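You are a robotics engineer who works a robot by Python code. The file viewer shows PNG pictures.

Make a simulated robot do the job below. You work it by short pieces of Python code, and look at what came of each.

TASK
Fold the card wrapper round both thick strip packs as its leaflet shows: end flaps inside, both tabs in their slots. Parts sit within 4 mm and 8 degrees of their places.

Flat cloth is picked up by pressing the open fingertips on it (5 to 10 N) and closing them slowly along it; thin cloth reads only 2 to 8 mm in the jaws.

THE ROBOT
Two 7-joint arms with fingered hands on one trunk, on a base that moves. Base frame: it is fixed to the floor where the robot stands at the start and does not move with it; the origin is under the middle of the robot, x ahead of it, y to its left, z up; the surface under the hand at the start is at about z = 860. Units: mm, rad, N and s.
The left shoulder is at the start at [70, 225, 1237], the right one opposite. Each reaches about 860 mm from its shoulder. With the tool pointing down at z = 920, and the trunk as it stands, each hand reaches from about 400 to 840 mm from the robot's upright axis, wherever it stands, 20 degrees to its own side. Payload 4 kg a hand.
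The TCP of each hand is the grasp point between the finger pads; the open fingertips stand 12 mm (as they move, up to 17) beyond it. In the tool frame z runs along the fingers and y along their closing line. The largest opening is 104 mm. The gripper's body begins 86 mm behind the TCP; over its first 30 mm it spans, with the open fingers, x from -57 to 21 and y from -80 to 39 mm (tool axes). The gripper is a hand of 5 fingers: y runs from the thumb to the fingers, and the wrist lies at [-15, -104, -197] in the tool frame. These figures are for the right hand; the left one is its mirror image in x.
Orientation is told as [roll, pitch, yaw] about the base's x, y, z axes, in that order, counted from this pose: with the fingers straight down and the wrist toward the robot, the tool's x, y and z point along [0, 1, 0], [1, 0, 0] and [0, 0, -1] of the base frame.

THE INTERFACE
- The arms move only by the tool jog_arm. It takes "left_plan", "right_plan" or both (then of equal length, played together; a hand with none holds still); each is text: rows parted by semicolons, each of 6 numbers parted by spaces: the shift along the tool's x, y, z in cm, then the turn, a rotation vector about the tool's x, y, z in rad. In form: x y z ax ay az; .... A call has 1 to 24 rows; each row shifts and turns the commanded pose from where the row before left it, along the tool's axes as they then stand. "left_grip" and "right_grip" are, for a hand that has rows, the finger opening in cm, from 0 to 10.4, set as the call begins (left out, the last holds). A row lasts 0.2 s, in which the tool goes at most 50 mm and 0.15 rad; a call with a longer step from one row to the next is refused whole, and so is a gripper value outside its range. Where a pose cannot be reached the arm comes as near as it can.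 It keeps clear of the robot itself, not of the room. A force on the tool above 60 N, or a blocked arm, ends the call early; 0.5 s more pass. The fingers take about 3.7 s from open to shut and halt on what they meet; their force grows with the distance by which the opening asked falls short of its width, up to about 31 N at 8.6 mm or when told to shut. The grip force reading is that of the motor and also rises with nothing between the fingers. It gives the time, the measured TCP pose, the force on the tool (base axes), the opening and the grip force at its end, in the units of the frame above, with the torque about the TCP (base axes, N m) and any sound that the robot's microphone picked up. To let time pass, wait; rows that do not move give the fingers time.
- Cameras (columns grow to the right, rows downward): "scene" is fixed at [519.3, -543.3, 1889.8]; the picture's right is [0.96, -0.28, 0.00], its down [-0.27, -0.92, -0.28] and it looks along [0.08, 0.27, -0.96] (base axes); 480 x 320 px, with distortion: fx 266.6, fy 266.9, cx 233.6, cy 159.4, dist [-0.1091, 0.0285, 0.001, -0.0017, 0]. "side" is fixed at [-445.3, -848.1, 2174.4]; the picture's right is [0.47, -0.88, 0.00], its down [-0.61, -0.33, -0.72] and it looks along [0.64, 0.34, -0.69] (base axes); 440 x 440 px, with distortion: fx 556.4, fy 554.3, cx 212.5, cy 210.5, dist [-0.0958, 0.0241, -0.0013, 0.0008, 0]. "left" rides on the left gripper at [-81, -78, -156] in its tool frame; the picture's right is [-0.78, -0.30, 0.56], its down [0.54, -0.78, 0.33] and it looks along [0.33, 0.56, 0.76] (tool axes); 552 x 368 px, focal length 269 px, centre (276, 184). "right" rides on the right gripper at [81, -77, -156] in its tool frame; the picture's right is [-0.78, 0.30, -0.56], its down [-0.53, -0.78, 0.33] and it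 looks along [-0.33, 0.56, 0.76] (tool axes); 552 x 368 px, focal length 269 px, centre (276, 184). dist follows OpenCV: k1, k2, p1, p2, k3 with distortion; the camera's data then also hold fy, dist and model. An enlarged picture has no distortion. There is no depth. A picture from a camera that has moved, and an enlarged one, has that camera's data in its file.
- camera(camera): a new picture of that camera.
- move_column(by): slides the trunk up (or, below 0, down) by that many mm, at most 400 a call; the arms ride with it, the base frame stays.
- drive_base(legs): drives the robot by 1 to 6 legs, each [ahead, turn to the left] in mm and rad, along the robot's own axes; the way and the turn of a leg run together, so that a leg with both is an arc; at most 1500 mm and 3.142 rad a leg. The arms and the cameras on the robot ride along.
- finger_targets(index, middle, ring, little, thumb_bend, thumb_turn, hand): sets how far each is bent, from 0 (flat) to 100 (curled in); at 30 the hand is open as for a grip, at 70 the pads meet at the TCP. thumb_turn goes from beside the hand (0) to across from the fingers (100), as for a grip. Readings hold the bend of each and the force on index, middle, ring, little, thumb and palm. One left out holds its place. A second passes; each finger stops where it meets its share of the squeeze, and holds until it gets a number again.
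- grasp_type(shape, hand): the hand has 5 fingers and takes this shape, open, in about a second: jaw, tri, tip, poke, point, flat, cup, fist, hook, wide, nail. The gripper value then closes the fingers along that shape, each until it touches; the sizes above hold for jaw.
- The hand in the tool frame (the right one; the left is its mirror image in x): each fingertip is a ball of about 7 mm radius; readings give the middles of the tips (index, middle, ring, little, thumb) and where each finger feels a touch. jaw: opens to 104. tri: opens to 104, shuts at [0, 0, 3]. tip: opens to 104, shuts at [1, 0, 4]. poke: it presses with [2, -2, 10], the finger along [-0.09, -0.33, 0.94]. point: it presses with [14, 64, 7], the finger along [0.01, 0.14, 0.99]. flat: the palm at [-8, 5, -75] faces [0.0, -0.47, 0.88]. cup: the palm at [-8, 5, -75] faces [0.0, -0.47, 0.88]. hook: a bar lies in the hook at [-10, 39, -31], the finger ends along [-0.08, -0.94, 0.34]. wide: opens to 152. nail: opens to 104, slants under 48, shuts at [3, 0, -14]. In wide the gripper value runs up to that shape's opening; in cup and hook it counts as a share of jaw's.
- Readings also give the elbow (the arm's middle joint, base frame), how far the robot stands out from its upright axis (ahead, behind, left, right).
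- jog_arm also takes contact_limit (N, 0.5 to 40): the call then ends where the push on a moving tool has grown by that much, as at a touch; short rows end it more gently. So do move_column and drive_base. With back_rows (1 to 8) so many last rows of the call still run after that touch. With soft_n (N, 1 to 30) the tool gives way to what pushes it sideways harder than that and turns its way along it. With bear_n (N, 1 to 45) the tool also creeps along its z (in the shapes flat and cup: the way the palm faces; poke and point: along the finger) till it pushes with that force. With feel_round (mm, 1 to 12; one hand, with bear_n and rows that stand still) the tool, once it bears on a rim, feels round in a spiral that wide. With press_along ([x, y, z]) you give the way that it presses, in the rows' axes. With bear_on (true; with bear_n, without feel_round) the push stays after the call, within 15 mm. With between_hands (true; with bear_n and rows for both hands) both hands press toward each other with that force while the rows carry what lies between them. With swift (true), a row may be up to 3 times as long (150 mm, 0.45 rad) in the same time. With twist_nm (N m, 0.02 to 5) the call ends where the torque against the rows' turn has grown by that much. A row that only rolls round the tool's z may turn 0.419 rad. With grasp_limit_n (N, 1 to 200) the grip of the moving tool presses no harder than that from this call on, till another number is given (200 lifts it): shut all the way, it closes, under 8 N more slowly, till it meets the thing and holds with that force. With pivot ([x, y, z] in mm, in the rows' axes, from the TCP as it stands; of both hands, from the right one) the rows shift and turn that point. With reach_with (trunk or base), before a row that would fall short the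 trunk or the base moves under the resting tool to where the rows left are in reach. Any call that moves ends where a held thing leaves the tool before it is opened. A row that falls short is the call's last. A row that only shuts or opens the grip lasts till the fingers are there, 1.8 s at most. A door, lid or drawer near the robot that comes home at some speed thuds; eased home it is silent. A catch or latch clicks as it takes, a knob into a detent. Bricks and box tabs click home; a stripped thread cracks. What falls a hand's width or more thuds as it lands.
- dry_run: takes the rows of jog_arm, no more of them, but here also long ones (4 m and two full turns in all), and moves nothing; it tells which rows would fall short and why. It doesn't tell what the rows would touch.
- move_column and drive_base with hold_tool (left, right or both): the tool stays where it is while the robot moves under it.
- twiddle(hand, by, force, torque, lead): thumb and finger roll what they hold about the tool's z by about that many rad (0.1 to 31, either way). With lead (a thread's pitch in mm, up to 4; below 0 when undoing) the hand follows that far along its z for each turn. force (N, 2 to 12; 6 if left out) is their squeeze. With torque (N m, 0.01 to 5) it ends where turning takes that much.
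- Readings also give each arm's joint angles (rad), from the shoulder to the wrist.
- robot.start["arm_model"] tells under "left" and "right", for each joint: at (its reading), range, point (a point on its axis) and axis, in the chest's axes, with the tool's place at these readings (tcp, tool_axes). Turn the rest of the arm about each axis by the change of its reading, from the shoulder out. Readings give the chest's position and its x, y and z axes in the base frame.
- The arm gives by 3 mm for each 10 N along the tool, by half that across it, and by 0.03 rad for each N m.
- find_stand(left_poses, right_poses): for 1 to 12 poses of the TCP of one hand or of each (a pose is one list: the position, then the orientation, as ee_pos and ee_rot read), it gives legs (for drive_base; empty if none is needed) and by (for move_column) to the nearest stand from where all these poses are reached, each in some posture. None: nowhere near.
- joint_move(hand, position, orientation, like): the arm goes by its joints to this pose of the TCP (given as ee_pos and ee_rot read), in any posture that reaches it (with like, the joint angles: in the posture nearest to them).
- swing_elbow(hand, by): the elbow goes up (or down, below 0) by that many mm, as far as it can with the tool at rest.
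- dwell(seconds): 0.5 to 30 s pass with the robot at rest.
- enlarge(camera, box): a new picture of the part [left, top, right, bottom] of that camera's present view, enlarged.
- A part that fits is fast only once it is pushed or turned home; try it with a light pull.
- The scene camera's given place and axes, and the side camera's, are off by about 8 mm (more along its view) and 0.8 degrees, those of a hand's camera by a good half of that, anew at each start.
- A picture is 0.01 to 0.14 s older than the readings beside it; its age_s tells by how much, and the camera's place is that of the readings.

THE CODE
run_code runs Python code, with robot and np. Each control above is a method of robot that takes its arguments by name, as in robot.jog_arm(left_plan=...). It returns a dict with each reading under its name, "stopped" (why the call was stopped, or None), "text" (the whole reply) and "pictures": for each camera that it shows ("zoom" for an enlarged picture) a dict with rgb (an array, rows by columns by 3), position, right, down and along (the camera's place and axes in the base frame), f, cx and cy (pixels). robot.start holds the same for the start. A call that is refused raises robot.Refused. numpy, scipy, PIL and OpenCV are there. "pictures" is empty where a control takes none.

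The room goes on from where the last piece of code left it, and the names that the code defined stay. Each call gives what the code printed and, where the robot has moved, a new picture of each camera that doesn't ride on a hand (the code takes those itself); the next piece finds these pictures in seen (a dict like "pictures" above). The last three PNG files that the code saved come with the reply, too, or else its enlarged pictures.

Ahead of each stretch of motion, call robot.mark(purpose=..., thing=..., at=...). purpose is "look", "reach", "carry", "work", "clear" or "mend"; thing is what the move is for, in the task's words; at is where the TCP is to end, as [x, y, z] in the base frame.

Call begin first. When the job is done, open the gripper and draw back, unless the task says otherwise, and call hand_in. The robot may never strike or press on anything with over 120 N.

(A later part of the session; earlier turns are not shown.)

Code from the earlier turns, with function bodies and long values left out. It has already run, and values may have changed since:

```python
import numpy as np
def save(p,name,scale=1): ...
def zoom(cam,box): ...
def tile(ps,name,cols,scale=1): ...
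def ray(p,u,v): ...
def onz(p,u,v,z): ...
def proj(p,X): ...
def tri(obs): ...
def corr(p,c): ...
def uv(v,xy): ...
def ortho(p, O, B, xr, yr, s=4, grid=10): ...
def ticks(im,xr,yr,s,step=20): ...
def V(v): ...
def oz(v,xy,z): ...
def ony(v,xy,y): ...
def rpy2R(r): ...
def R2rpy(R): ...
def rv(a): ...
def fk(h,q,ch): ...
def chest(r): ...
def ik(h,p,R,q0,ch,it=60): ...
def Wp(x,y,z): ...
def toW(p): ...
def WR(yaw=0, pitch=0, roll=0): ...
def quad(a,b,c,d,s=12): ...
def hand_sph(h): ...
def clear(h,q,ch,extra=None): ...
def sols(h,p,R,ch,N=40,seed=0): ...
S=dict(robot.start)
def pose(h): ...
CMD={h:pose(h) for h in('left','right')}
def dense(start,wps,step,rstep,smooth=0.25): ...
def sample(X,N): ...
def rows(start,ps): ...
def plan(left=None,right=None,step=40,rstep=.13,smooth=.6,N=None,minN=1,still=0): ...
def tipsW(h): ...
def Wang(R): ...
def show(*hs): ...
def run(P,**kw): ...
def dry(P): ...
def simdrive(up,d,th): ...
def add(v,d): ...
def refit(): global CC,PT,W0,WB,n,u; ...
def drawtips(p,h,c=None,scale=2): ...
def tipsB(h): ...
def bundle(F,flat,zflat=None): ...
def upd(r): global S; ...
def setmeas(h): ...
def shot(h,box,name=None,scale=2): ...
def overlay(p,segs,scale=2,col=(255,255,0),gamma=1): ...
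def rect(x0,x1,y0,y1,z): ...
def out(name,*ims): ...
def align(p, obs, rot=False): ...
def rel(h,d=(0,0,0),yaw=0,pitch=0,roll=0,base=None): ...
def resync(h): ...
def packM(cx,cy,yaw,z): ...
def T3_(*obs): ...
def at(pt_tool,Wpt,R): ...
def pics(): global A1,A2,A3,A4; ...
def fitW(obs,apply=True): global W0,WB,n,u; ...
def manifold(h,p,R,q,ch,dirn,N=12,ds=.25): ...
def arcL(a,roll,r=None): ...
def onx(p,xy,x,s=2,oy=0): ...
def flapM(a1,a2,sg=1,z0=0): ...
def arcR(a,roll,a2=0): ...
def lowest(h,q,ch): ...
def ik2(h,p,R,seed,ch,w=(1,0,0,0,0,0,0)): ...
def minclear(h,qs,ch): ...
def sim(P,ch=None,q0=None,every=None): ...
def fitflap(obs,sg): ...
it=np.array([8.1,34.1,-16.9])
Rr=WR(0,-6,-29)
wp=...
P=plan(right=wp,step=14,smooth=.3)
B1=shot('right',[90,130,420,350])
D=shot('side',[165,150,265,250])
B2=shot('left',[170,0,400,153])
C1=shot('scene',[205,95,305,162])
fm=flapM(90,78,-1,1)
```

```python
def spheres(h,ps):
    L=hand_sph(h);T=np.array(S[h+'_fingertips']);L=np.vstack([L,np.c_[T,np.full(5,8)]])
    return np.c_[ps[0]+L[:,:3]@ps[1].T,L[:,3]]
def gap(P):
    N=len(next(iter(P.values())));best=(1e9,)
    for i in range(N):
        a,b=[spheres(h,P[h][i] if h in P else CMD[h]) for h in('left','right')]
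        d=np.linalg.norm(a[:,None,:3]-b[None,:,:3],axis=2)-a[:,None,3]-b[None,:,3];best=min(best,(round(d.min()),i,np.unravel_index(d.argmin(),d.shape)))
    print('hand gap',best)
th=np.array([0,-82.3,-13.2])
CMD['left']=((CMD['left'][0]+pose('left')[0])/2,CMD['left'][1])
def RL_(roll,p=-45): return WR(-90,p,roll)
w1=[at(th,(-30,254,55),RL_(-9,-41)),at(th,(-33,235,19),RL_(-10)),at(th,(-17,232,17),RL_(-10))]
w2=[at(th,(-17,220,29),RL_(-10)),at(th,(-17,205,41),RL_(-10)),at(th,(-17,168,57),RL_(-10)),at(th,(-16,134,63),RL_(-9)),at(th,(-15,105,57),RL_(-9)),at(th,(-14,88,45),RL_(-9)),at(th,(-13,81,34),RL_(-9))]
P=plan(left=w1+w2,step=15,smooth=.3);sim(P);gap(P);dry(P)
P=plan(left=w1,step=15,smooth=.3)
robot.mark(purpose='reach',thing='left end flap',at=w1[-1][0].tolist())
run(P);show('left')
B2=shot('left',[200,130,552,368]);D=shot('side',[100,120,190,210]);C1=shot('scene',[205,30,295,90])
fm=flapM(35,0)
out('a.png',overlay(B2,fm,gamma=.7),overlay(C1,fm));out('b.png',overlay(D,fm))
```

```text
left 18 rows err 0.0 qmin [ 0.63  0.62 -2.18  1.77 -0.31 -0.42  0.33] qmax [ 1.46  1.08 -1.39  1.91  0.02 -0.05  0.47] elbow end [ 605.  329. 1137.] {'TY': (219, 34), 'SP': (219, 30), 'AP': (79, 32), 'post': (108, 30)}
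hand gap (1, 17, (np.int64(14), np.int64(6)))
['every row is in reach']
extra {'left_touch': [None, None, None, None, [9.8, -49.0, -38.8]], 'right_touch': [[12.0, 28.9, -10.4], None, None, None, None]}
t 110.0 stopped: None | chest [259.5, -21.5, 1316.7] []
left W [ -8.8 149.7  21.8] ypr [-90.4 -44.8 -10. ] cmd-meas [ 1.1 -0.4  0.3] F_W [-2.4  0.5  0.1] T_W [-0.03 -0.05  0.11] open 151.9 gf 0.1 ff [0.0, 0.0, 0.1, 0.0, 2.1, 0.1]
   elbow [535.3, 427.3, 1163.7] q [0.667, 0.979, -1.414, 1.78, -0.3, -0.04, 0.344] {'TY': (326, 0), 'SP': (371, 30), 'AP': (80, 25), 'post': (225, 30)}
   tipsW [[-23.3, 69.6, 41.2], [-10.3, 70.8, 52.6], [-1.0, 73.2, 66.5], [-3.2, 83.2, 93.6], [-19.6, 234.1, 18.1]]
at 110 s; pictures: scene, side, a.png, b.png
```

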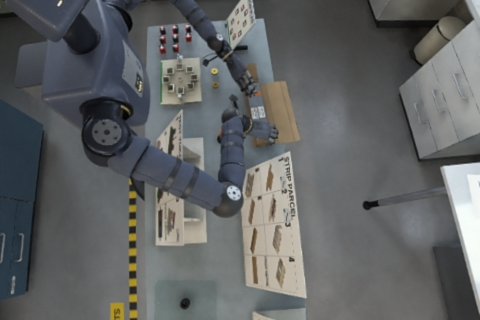

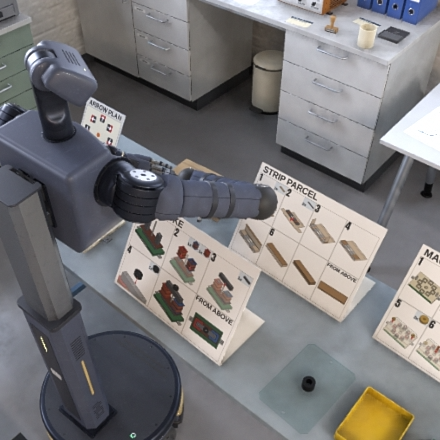

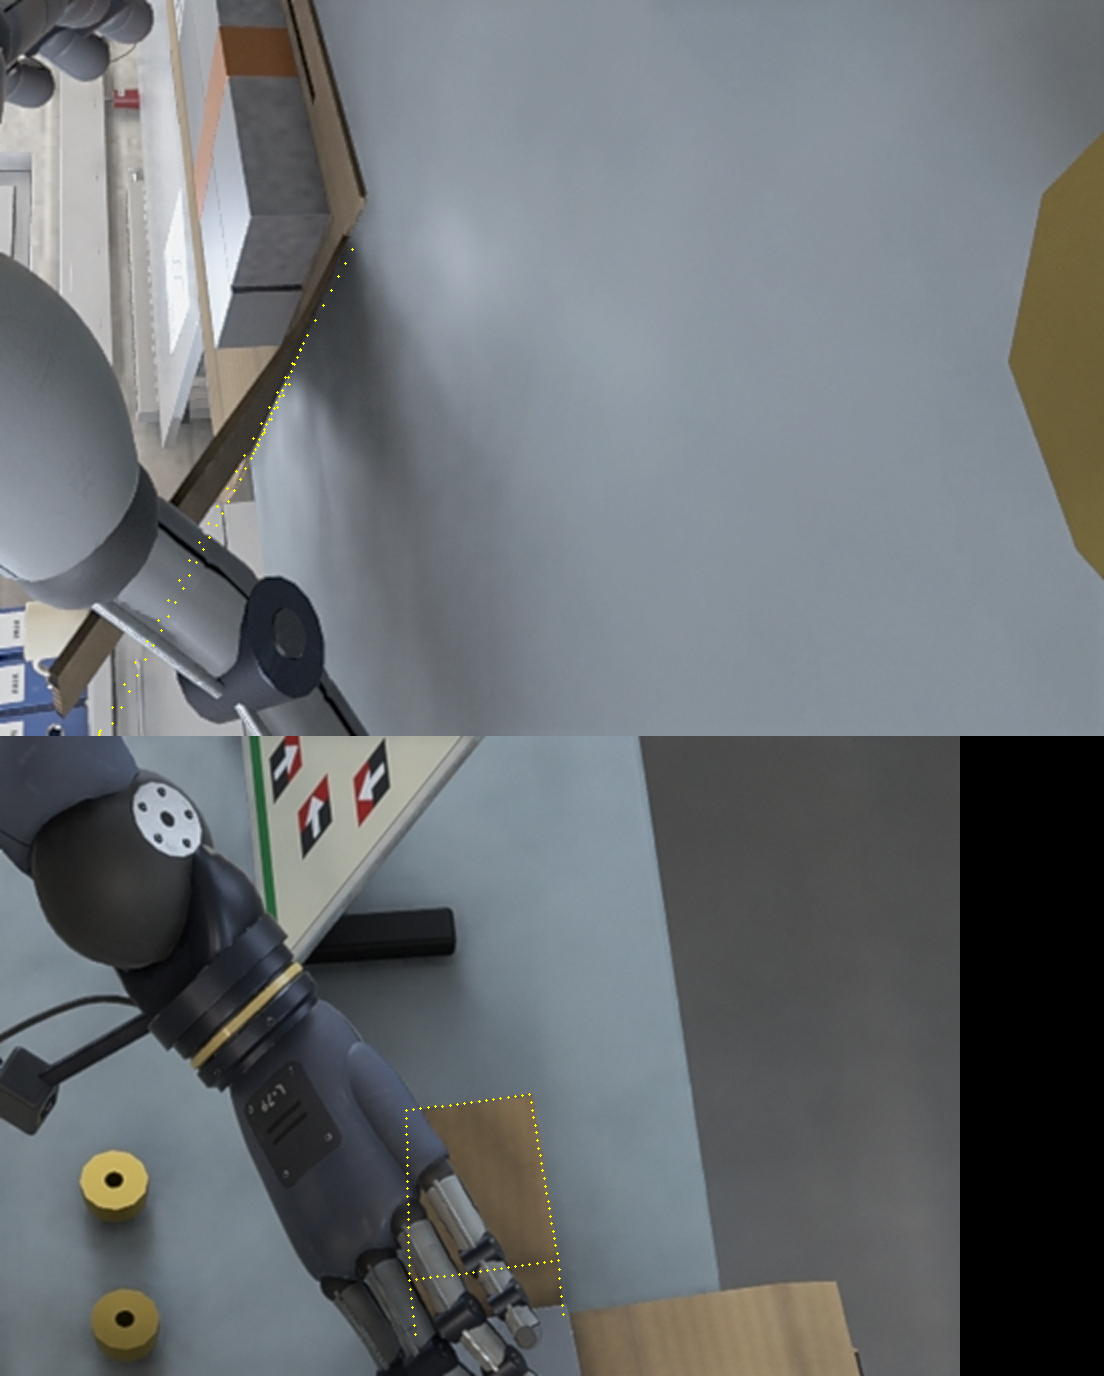

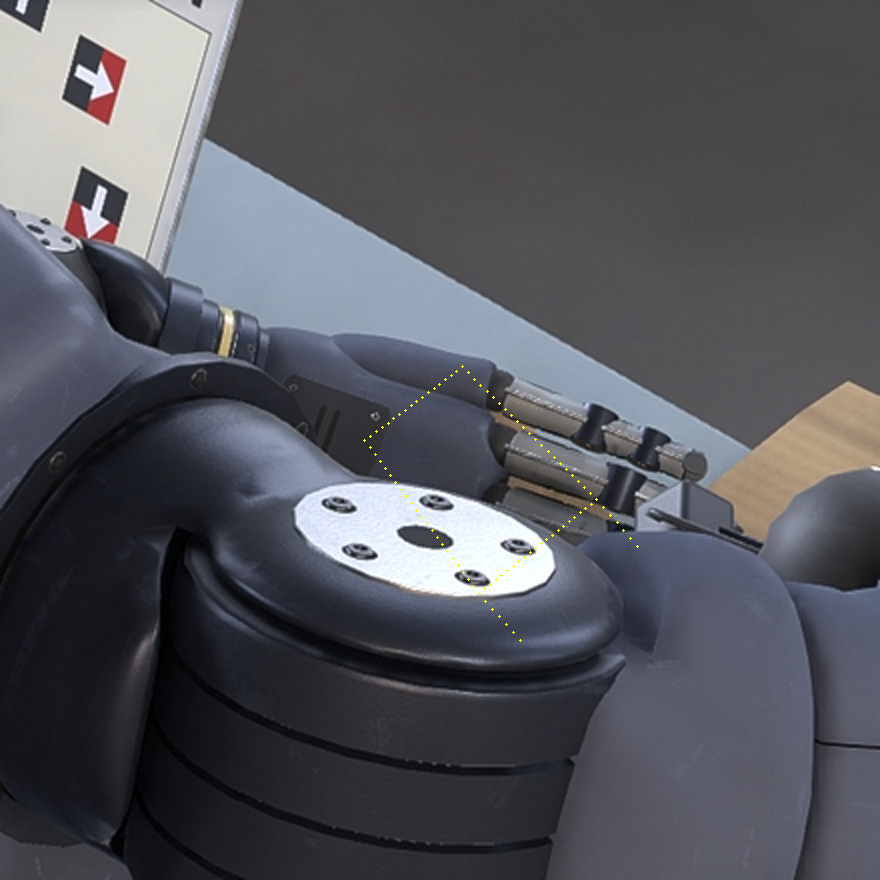

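```python
w2=[at(th,(-18,220,29),RL_(-10)),at(th,(-18,205,41),RL_(-10)),at(th,(-17,168,57),RL_(-10)),at(th,(-16,134,63),RL_(-9)),at(th,(-15,105,57),RL_(-8)),at(th,(-14,92,48),RL_(-8))]
robot.mark(purpose='work',thing='left end flap',at=at(th,(-13,81,33),RL_(1))[0].tolist())
P=plan(left=w2,step=15,smooth=.3);gap(P)
run(P);show()
B2=shot('left',[170,60,500,368]);B1=shot('right',None);D=shot('side',[110,130,230,230]);C1=shot('scene',[195,60,315,160])
fm=flapM(95,68,1,1)+flapM(92,74,-1,1)
out('a.png',overlay(B2,fm,gamma=.7),overlay(B1,fm));out('b.png',overlay(C1,fm,2.3))
```

```text
hand gap (7, 10, (np.int64(14), np.int64(6)))
extra {'left_touch': [None, None, None, None, [-5.1, -82.2, -10.0]], 'right_touch': [[11.2, 29.2, -10.5], None, None, None, None]}
t 112.8 stopped: None | chest [260.4, -20.6, 1310.6] []
left W [-4.5 10.2 49.4] ypr [-90.1 -44.7  -8. ] cmd-meas [-0.1 -1.   0.8] F_W [0.1 1.2 0.5] T_W [0.03 0.02 0.  ] open 151.9 gf 0.0 ff [0.1, 0.0, 0.1, 0.0, 0.7, 0.0]
   elbow [613.7, 340.0, 1153.9] q [0.962, 0.665, -1.695, 1.843, -0.127, -0.45, 0.339] {'TY': (221, 34), 'SP': (230, 30), 'AP': (160, 19), 'post': (115, 30)}
   tipsW [[-18.7, -70.5, 66.3], [-5.7, -69.6, 77.7], [3.6, -67.7, 91.7], [1.4, -58.5, 119.0], [-15.3, 94.3, 49.3]]
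right W [ -18.4 -115.6   26.9] ypr [-0.2 -1.9 -7.7] cmd-meas [-0.1  1.  -1.7] F_W [-0.5 -0.9  1.3] T_W [ 0.05 -0.03 -0.01] open 97.2 gf 0.6 ff [0.8, 0.0, 0.0, 0.0, 0.0, 0.0]
   elbow [524.9, -453.6, 1188.4] q [1.162, 0.569, -1.836, 1.874, 0.356, -1.33, 1.59] {'TY': (57, 8), 'SP': (93, 27), 'AP': (328, 34), 'post': (69, 25)}
   tipsW [[13.7, -105.0, 43.6], [18.0, -124.3, 39.8], [12.8, -140.7, 46.5], [0.7, -157.0, 62.6], [-97.0, -113.0, 31.2]]
at 113 s; pictures: scene, side, a.png, b.png
```

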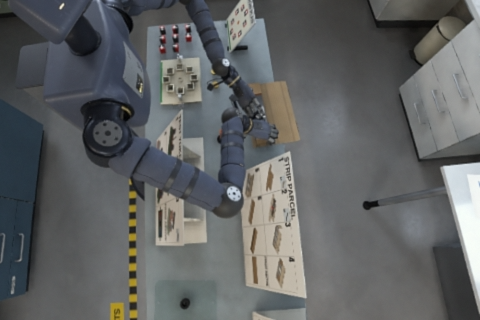

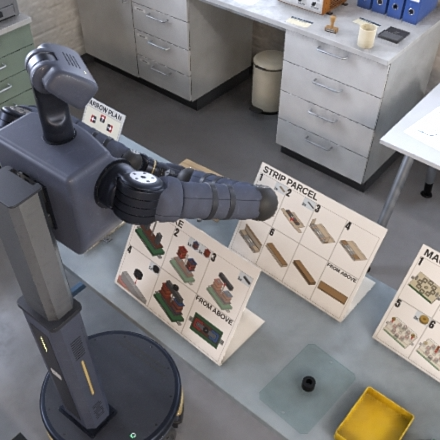

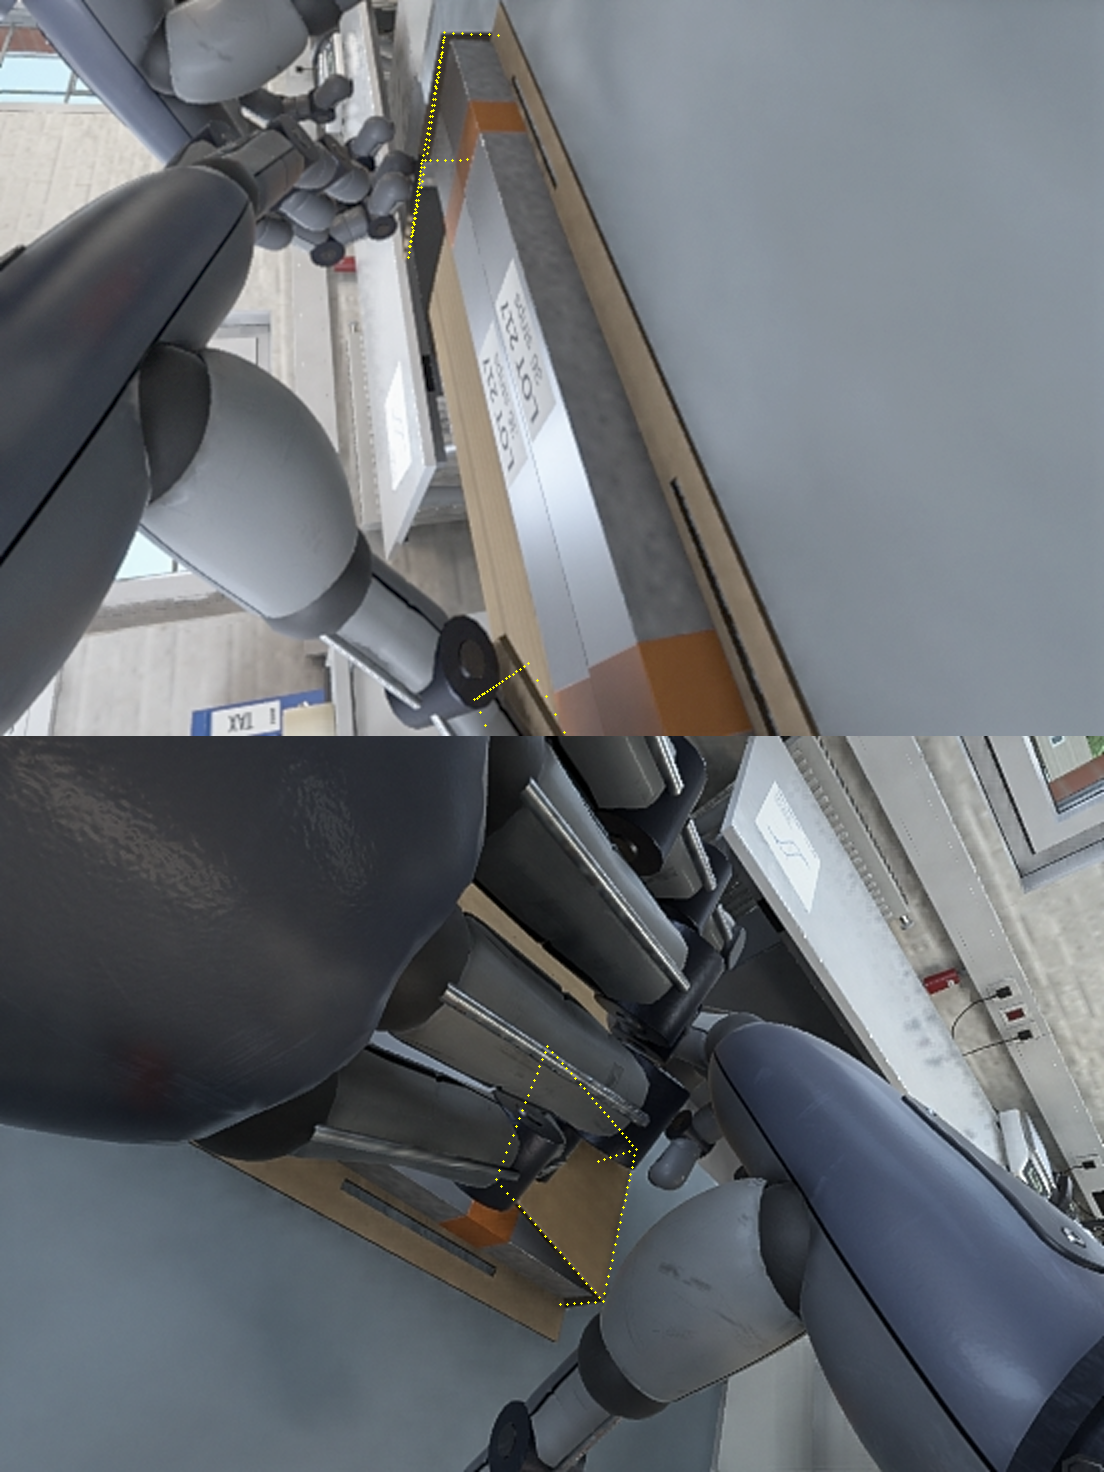

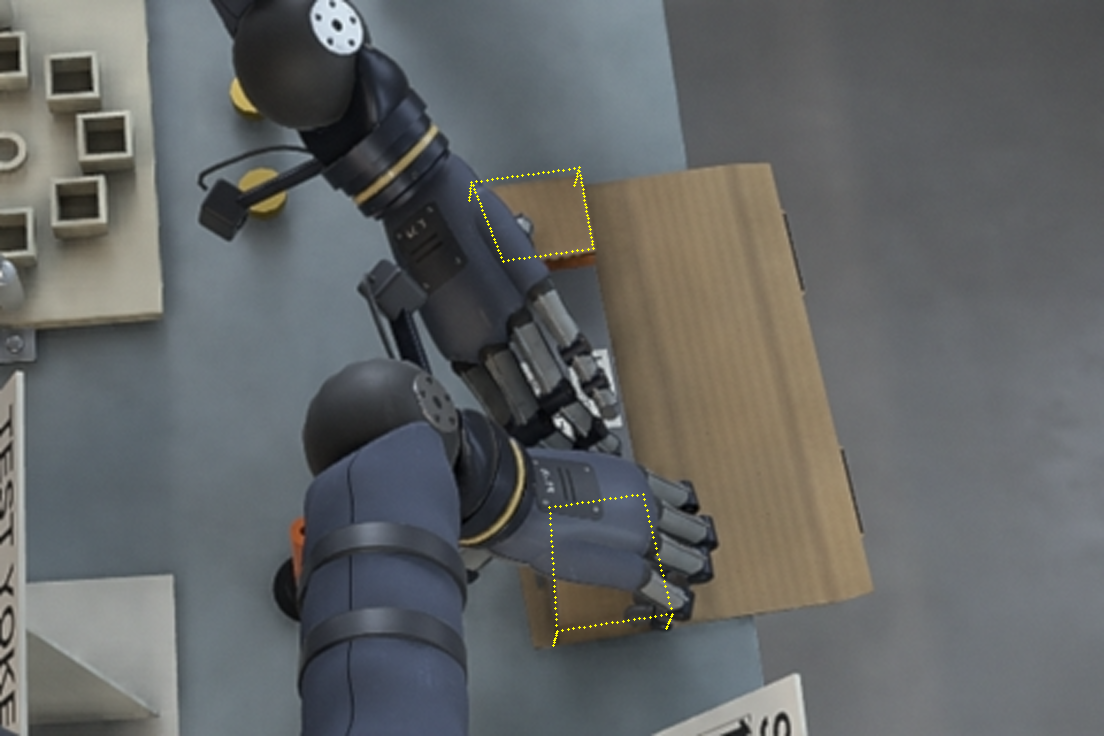

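```python
print(S['left_fingertips'])
th=np.array([-.4,-83.3,-13.8])
P=plan(left=[at(th,(-12,82,39),RL_(-7.5)),at(th,(-11,79.5,35),RL_(-6)),at(th,(-11,79.5,30.5),RL_(-1.3))],step=5,rstep=.025,smooth=.3);gap(P)
run(P);show()
B2=shot('left',[220,60,380,190]);B1=shot('right',[140,100,420,330]);C1=shot('scene',[215,70,305,150]);B3=shot('left',[230,260,400,368])
fm=flapM(95,86,1,1)+flapM(92,89,-1,1)
out('a.png',overlay(B2,fm,gamma=.7),overlay(B1,fm));out('b.png',overlay(C1,fm,2.3),overlay(B3,fm,gamma=.7))
```

```text
[[-6.1, 82.3, -13.9], [11.2, 83.0, -12.9], [27.7, 83.0, -16.4], [46.1, 77.7, -38.1], [0.4, -83.3, -15.8]]
hand gap (-2, 5, (np.int64(15), np.int64(6)))
extra {'left_touch': [[-10.1, 82.2, -9.9], None, None, None, [-5.1, -84.0, -10.5]]}
t 115.0 stopped: None | chest [260.4, -20.7, 1310.6] []
left W [-1.6 -3.9 22.1] ypr [-90.2 -44.7  -1.1] cmd-meas [ 0.7 -0.1  0.8] F_W [-0.2  0.1  1.2] T_W [ 0.02  0.04 -0.02] open 151.9 gf 0.1 ff [0.5, 0.1, 0.0, 0.0, 0.7, 0.1]
   elbow [630.1, 306.3, 1148.4] q [1.002, 0.557, -1.775, 1.766, -0.056, -0.546, 0.269] {'TY': (207, 24), 'SP': (210, 30), 'AP': (159, 17), 'post': (102, 28)}
   tipsW [[-16.6, -85.9, 30.3], [-3.0, -86.6, 40.5], [6.3, -86.4, 54.6], [4.1, -80.6, 82.8], [-11.9, 78.9, 31.2]]
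right W [ -18.5 -115.6   26.6] ypr [-0.2 -1.8 -7.7] cmd-meas [ 0.   1.  -1.4] F_W [-0.9  0.3 -0.1] T_W [0.02 0.01 0.  ] open 97.4 gf 0.0 ff [0.0, 0.0, 0.1, 0.0, 0.0, 0.0]
   elbow [524.9, -453.6, 1188.4] q [1.162, 0.569, -1.838, 1.873, 0.356, -1.33, 1.59] {'TY': (57, 8), 'SP': (93, 27), 'AP': (329, 34), 'post': (69, 25)}
   tipsW [[13.6, -105.1, 43.2], [17.9, -124.4, 39.4], [12.7, -140.7, 46.1], [0.6, -157.0, 62.3], [-97.1, -113.0, 31.1]]
at 115 s; pictures: scene, side, a.png, b.png
```

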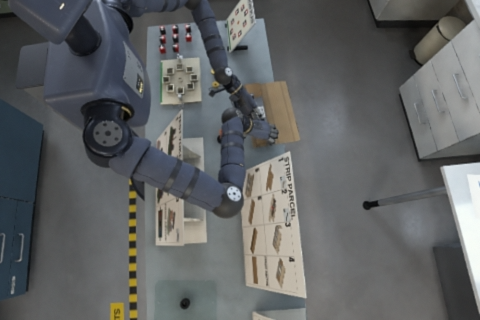

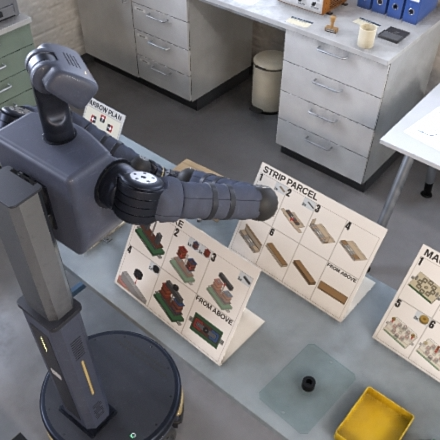

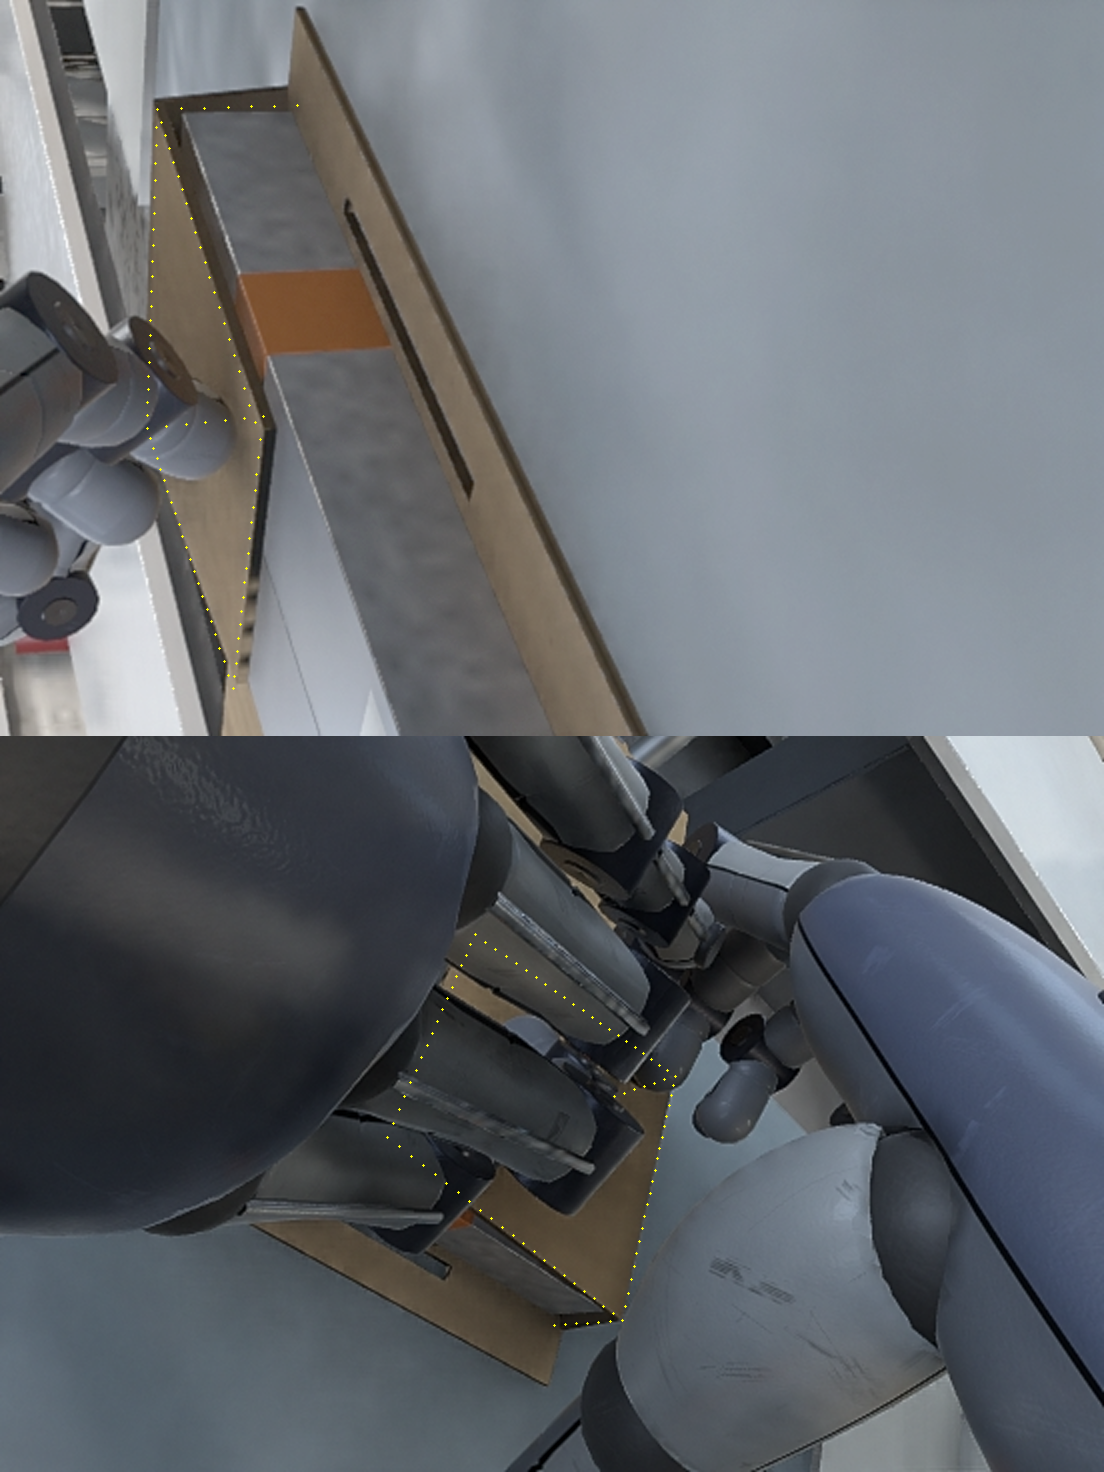

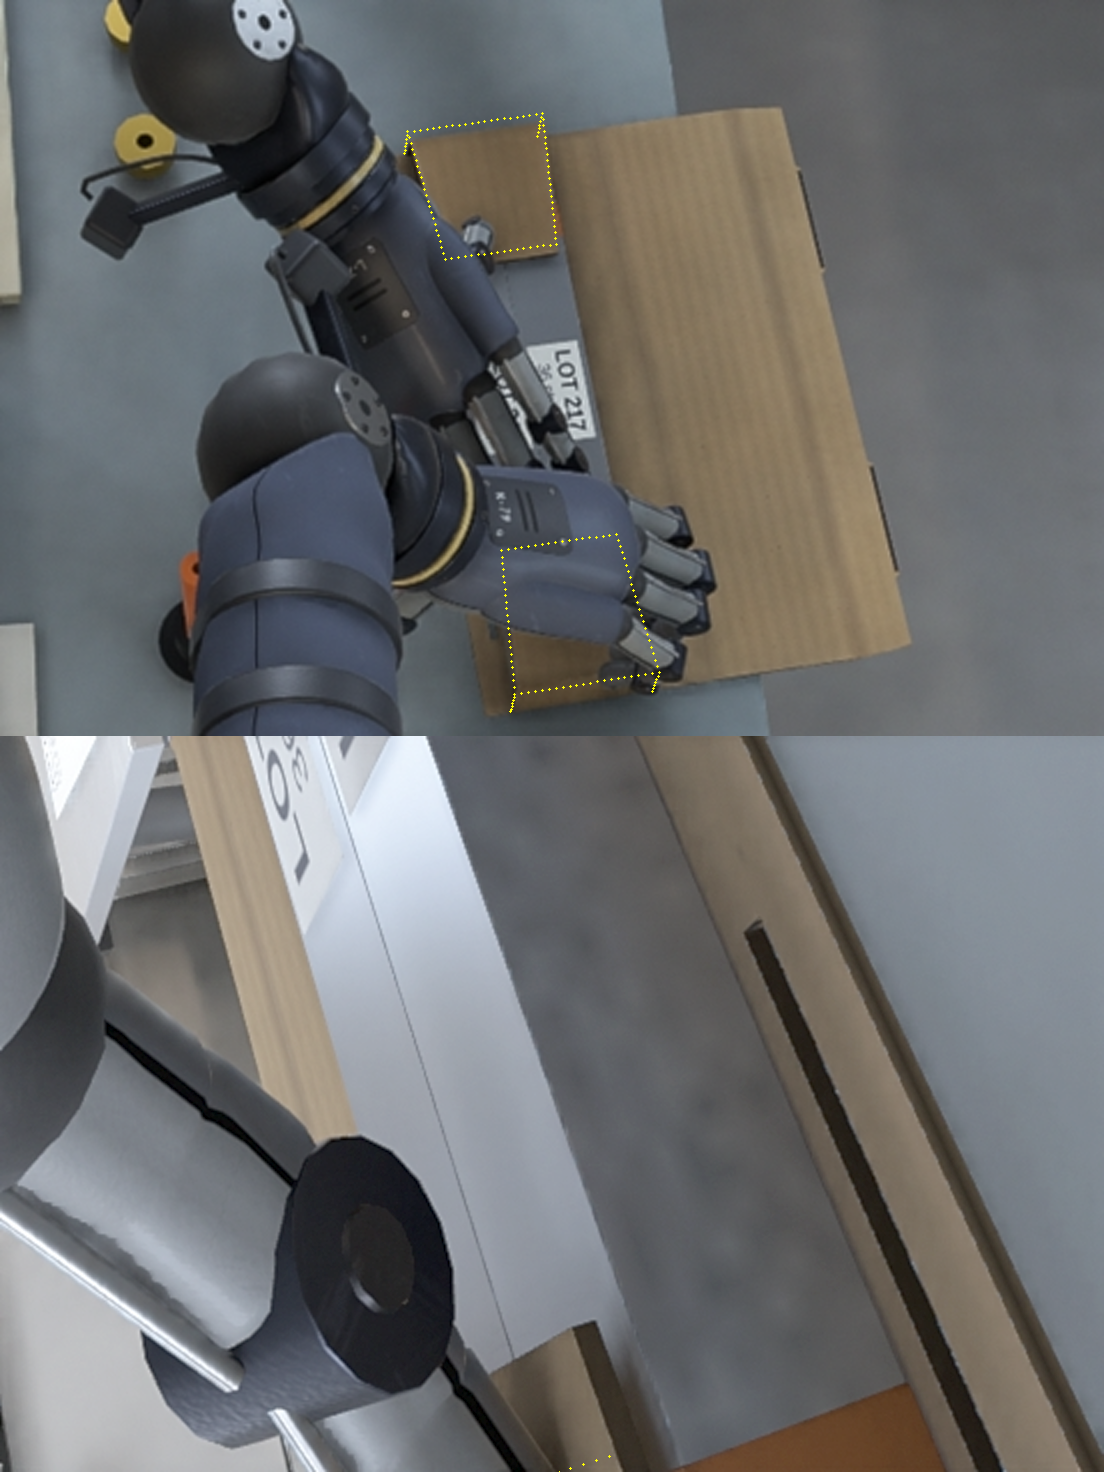

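```python
robot.mark(purpose='reach',thing='wrapper lid',at=at(it,(145,-104,-12),WR(0))[0].tolist())
P=plan(right=[at(it,(22,-130,62),WR(0)),at(it,(135,-130,68),WR(0)),at(it,(172,-106,45),WR(0))],step=30,smooth=.4);sim(P);gap(P);dry(P)
run(P)
upd(robot.grasp_type(shape='hook',hand='right'));show();print(S['right_fingertips'])
def lidpts(a1,a2,a3,z0=1):
    A=np.radians(np.cumsum([a1,a2,a3]));p=[np.array([35,z0])]
    for L,a in zip((26,70.5,24.5),A): p.append(p[-1]+L*np.array([np.cos(a),np.sin(a)]))
    return p,A
def lidM(a1,a2,a3,z0=1):
    p,A=lidpts(a1,a2,a3,z0);w=[147,147,147,143.6];s=[]
    for i in range(4):
        s.append(((p[i][0],-w[i],p[i][1]),(p[i][0],w[i],p[i][1])))
        if i: s+=[((p[i-1][0],g*w[i-1],p[i-1][1]),(p[i][0],g*w[i],p[i][1])) for g in(1,-1)]
    return s
B1=shot('right',None);C1=shot('scene',[215,70,335,160]);out('a.png',overlay(B1,lidM(0,0,0)),overlay(C1,lidM(0,0,0,0),2.3))
```

```text
right 7 rows err 0.0 qmin [ 1.19  0.41 -1.8   1.26  0.41 -1.19  1.26] qmax [ 1.26  0.69 -1.76  1.91  0.69 -0.87  1.57] elbow end [ 563. -414. 1206.] {'TY': (63, 8), 'SP': (33, 19), 'AP': (327, 34), 'post': (91, 32)}
hand gap (24, 0, (np.int64(14), np.int64(12)))
['every row is in reach']
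extra {'left_touch': [[-9.8, 83.1, -9.7], None, None, None, [-2.3, -83.6, -9.6]]}
extra {'left_touch': [[-10.6, 81.7, -9.7], None, None, None, [-6.4, -84.5, -10.0]]}
t 117.8 stopped: None | chest [260.6, -21.2, 1310.7] []
left W [-1.4 -3.9 22.2] ypr [-90.4 -44.7  -1.3] cmd-meas [ 0.4 -0.   0.7] F_W [-0.2  0.9  0.9] T_W [ 0.02  0.01 -0.02] open 151.8 gf 0.2 ff [0.4, 0.0, 0.0, 0.0, 0.5, 0.0]
   elbow [627.8, 307.5, 1150.8] q [1.0, 0.557, -1.773, 1.765, -0.058, -0.543, 0.269] {'TY': (207, 24), 'SP': (210, 30), 'AP': (159, 17), 'post': (102, 28)}
   tipsW [[-16.6, -86.2, 29.0], [-2.9, -86.6, 40.7], [6.4, -86.4, 54.8], [4.2, -80.6, 83.1], [-11.8, 80.9, 31.3]]
right W [ 139.3 -113.7   31.2] ypr [ 0.  -0.1  0.2] cmd-meas [-1.4 -0.4 -3.1] F_W [ 0.1  0.  -0.2] T_W [ 0.01  0.   -0.02] open 40.0 gf 0.0 ff [0.0, 0.2, 0.0, 0.0, 0.1, 0.1]
   elbow [558.1, -415.2, 1202.4] q [1.229, 0.419, -1.73, 1.269, 0.686, -0.878, 1.251] {'TY': (70, 7), 'SP': (33, 19), 'AP': (327, 34), 'post': (194, 21)}
   tipsW [[171.9, -105.4, 48.2], [176.1, -124.0, 41.6], [171.1, -141.1, 46.1], [161.0, -160.4, 61.3], [184.2, -61.2, 70.1]]
[[8.3, 32.6, -16.9], [-10.3, 36.8, -10.4], [-27.4, 31.8, -15.0], [-46.6, 21.7, -30.2], [52.6, 45.0, -38.6]]
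at 118 s; pictures: scene, side, a.png
```

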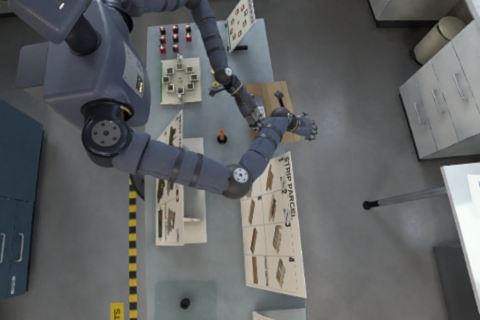

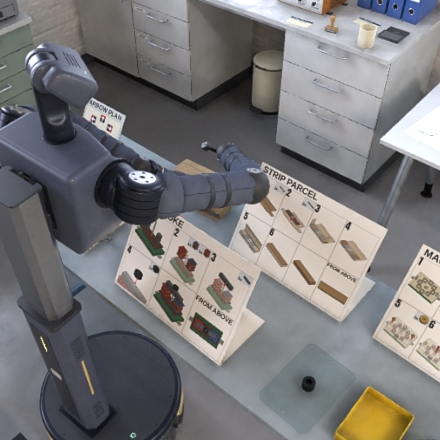

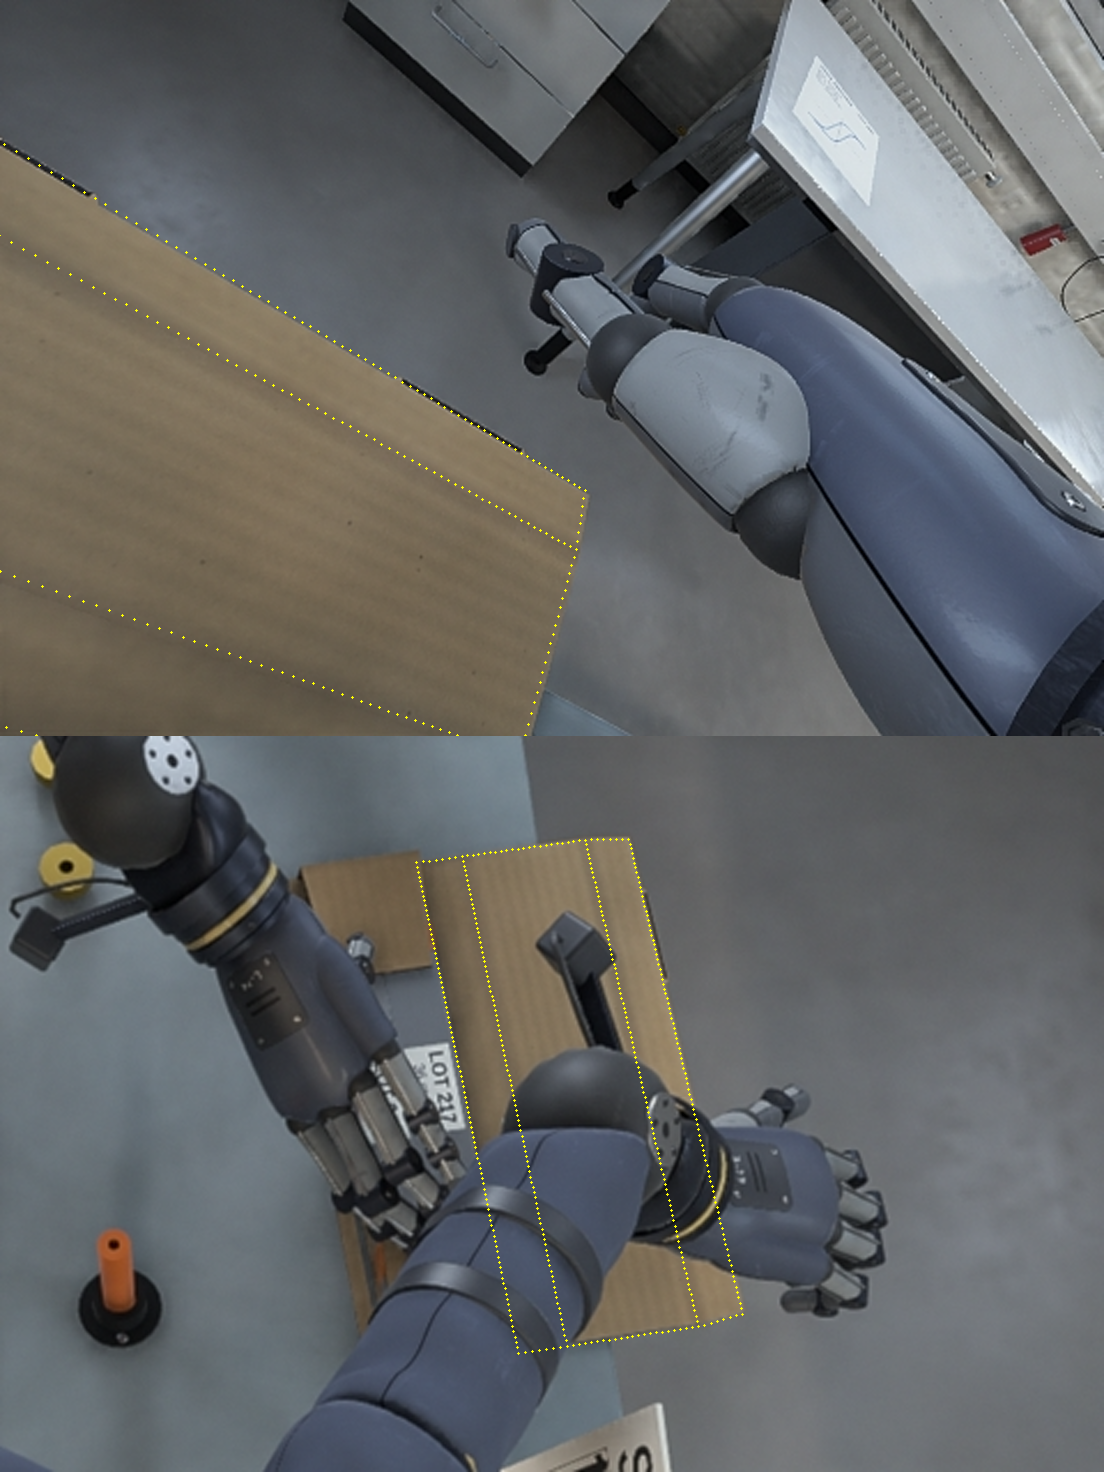

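```python
CMD['right']=(CMD['right'][0]*.35+pose('right')[0]*.65,CMD['right'][1])
it=np.array([8.2,33.3,-16.9])
def law(m): return m if m<18 else 2*m-18
from scipy.optimize import brentq
def lidshape(tot,s,ten=.1):
    def f(m2):
        a2=law(m2);a1=min(92,law(m2*((70.5+s+26*np.cos(np.radians(a2)))/(70.5+s)+ten*np.sin(np.radians(a2)))));return a1,a2,law(m2*max(s,0)/(70.5+s))
    return f(brentq(lambda m:sum(f(m)[:2])-tot,0,120))
def lidball(tot,s,off=8):
    a=lidshape(tot,s);p,A=lidpts(*a);an=A[2] if s>0 else A[1]
    return p[2]+s*np.array([np.cos(an),np.sin(an)])+off*np.array([np.sin(an),-np.cos(an)])
Rh=WR(8,0,10);yh=-40
def hk(tot,s,off=8): b=lidball(tot,s,off);return at(it,(b[0],yh,b[1]),Rh)
for t,s in((1,14),(30,13),(60,11),(90,9),(110,8),(130,5),(150,-2),(175,-14)): print(t,np.round(lidshape(t,s)),lidball(t,s).round(1))
w1=[at(it,(173,yh-5,10),Rh),at(it,(169,yh,-11),Rh),at(it,(146.5,yh,-11),Rh)]
w2=[hk(t,np.interp(t,[0,30,60,90],[15,13,11,9])) for t in(2,10,20,30,40,50,60,70,80,90)]
P=plan(right=w1+w2,step=15,smooth=.3);sim(P);gap(P);dry(P)
```

```text
1 [1. 0. 0.] [145.6  -5.2]
30 [17. 13.  2.] [136.2  44. ]
60 [37. 23.  3.] [103.2  83.8]
90 [54. 36.  3.] [ 57.9 101.9]
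110 [65. 45.  3.] [ 26.2 101.2]
130 [75. 55.  2.] [-1.1 89.2]
150 [85. 65.  0.] [-18.3  68.1]
175 [92. 83.  0.] [-21.5  39.9]
right 19 rows err 0.0 qmin [ 1.08  0.3  -1.73  1.05  0.55 -0.99  1.15] qmax [ 1.21  0.59 -1.67  1.8   0.74 -0.56  1.43] elbow end [ 528. -462. 1205.] {'TY': (41, 7), 'SP': (30, 18), 'AP': (305, 34), 'post': (127, 32)}
hand gap (10, 7, (np.int64(15), np.int64(1)))
['every row is in reach']
at 118 s; pictures: scene, side
```

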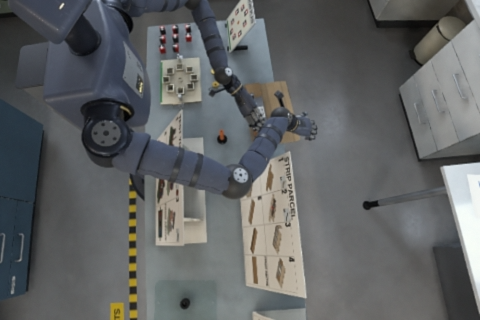

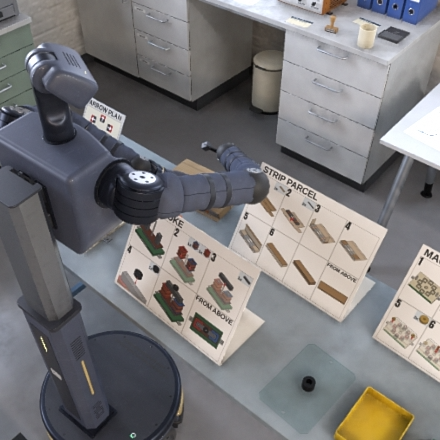

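```python
robot.mark(purpose='reach',thing='wrapper lid',at=w1[-1][0].tolist())
run(plan(right=w1,step=15,smooth=.3));show('right')
print(S['left_finger forces'])
if np.linalg.norm(S['right_wrist_force'])<5:
    robot.mark(purpose='work',thing='wrapper lid',at=hk(175,-14)[0].tolist())
    run(plan(right=w2,step=15,smooth=.3));show()
def lidpics(a,extra=[]):
    global B1,B2,C1,D
    B1=shot('right',None);B2=shot('left',None);C1=shot('scene',[205,60,335,160]);D=shot('side',[130,120,260,240]);m=lidM(*a)+extra
    out('a.png',overlay(B1,m,gamma=.8),overlay(B2,m,gamma=.8));out('b.png',overlay(C1,m,2.3),overlay(D,m))
lidpics((54,36,3))
```

```text
extra {'left_touch': [[-10.4, 83.0, -10.1], None, None, None, [-5.4, -83.4, -11.1]], 'right_touch': [None, None, None, [-48.0, 33.9, -42.1], None]}
t 119.9 stopped: None | chest [261.1, -20.4, 1309.6] []
right W [115.7 -51.2 -31.4] ypr [ 8.   0.1 10.1] cmd-meas [-1.   1.5  1.5] F_W [ 2.8  0.4 -0.9] T_W [-0.04  0.08  0.13] open 40.0 gf 0.1 ff [0.0, 0.1, 0.1, 2.2, 0.1, 0.0]
   elbow [552.5, -389.6, 1153.7] q [1.075, 0.346, -1.7, 1.15, 0.62, -0.599, 1.239] {'TY': (38, 7), 'SP': (33, 18), 'AP': (308, 34), 'post': (137, 21)}
   tipsW [[146.8, -41.5, -12.6], [153.6, -58.0, -22.1], [151.0, -76.1, -20.7], [144.9, -98.7, -9.4], [155.8, -2.6, 17.8]]
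[0.6, 0.0, 0.0, 0.0, 0.6, 0.1]
extra {'left_touch': [[-10.3, 81.9, -10.4], None, None, None, [-5.0, -85.3, -10.7]], 'right_touch': [None, None, None, [-47.2, 16.8, -29.7], None]}
t 122.5 stopped: None | chest [260.2, -20.2, 1310.2] []
left W [-1.5 -4.1 22.1] ypr [-90.2 -44.6  -1.2] cmd-meas [0.5 0.1 0.8] F_W [0.2 0.3 0.5] T_W [-0.01 -0.03 -0.02] open 151.7 gf 0.0 ff [0.4, 0.0, 0.0, 0.0, 0.4, 0.0]
   elbow [633.1, 304.3, 1151.2] q [1.002, 0.557, -1.773, 1.766, -0.054, -0.545, 0.269] {'TY': (207, 24), 'SP': (211, 30), 'AP': (159, 17), 'post': (102, 28)}
   tipsW [[-15.7, -86.0, 29.2], [-2.8, -86.7, 40.6], [6.5, -86.5, 54.7], [4.3, -80.7, 83.0], [-13.6, 80.6, 33.0]]
right W [ 24.6 -50.9  81.9] ypr [ 7.9  0.  10.2] cmd-meas [1.5 1.3 1.1] F_W [ 1.5 -0.4 -0.9] T_W [0.01 0.01 0.03] open 40.0 gf 0.0 ff [0.1, 0.0, 0.1, 1.1, 0.0, 0.0]
   elbow [527.5, -465.0, 1207.6] q [1.211, 0.597, -1.686, 1.813, 0.552, -0.981, 1.452] {'TY': (69, 8), 'SP': (103, 20), 'AP': (328, 34), 'post': (124, 32)}
   tipsW [[55.7, -41.5, 100.8], [62.4, -57.9, 91.2], [59.8, -76.0, 92.6], [52.4, -98.6, 103.3], [64.8, -2.6, 131.3]]
at 123 s; pictures: scene, side, a.png, b.png
```

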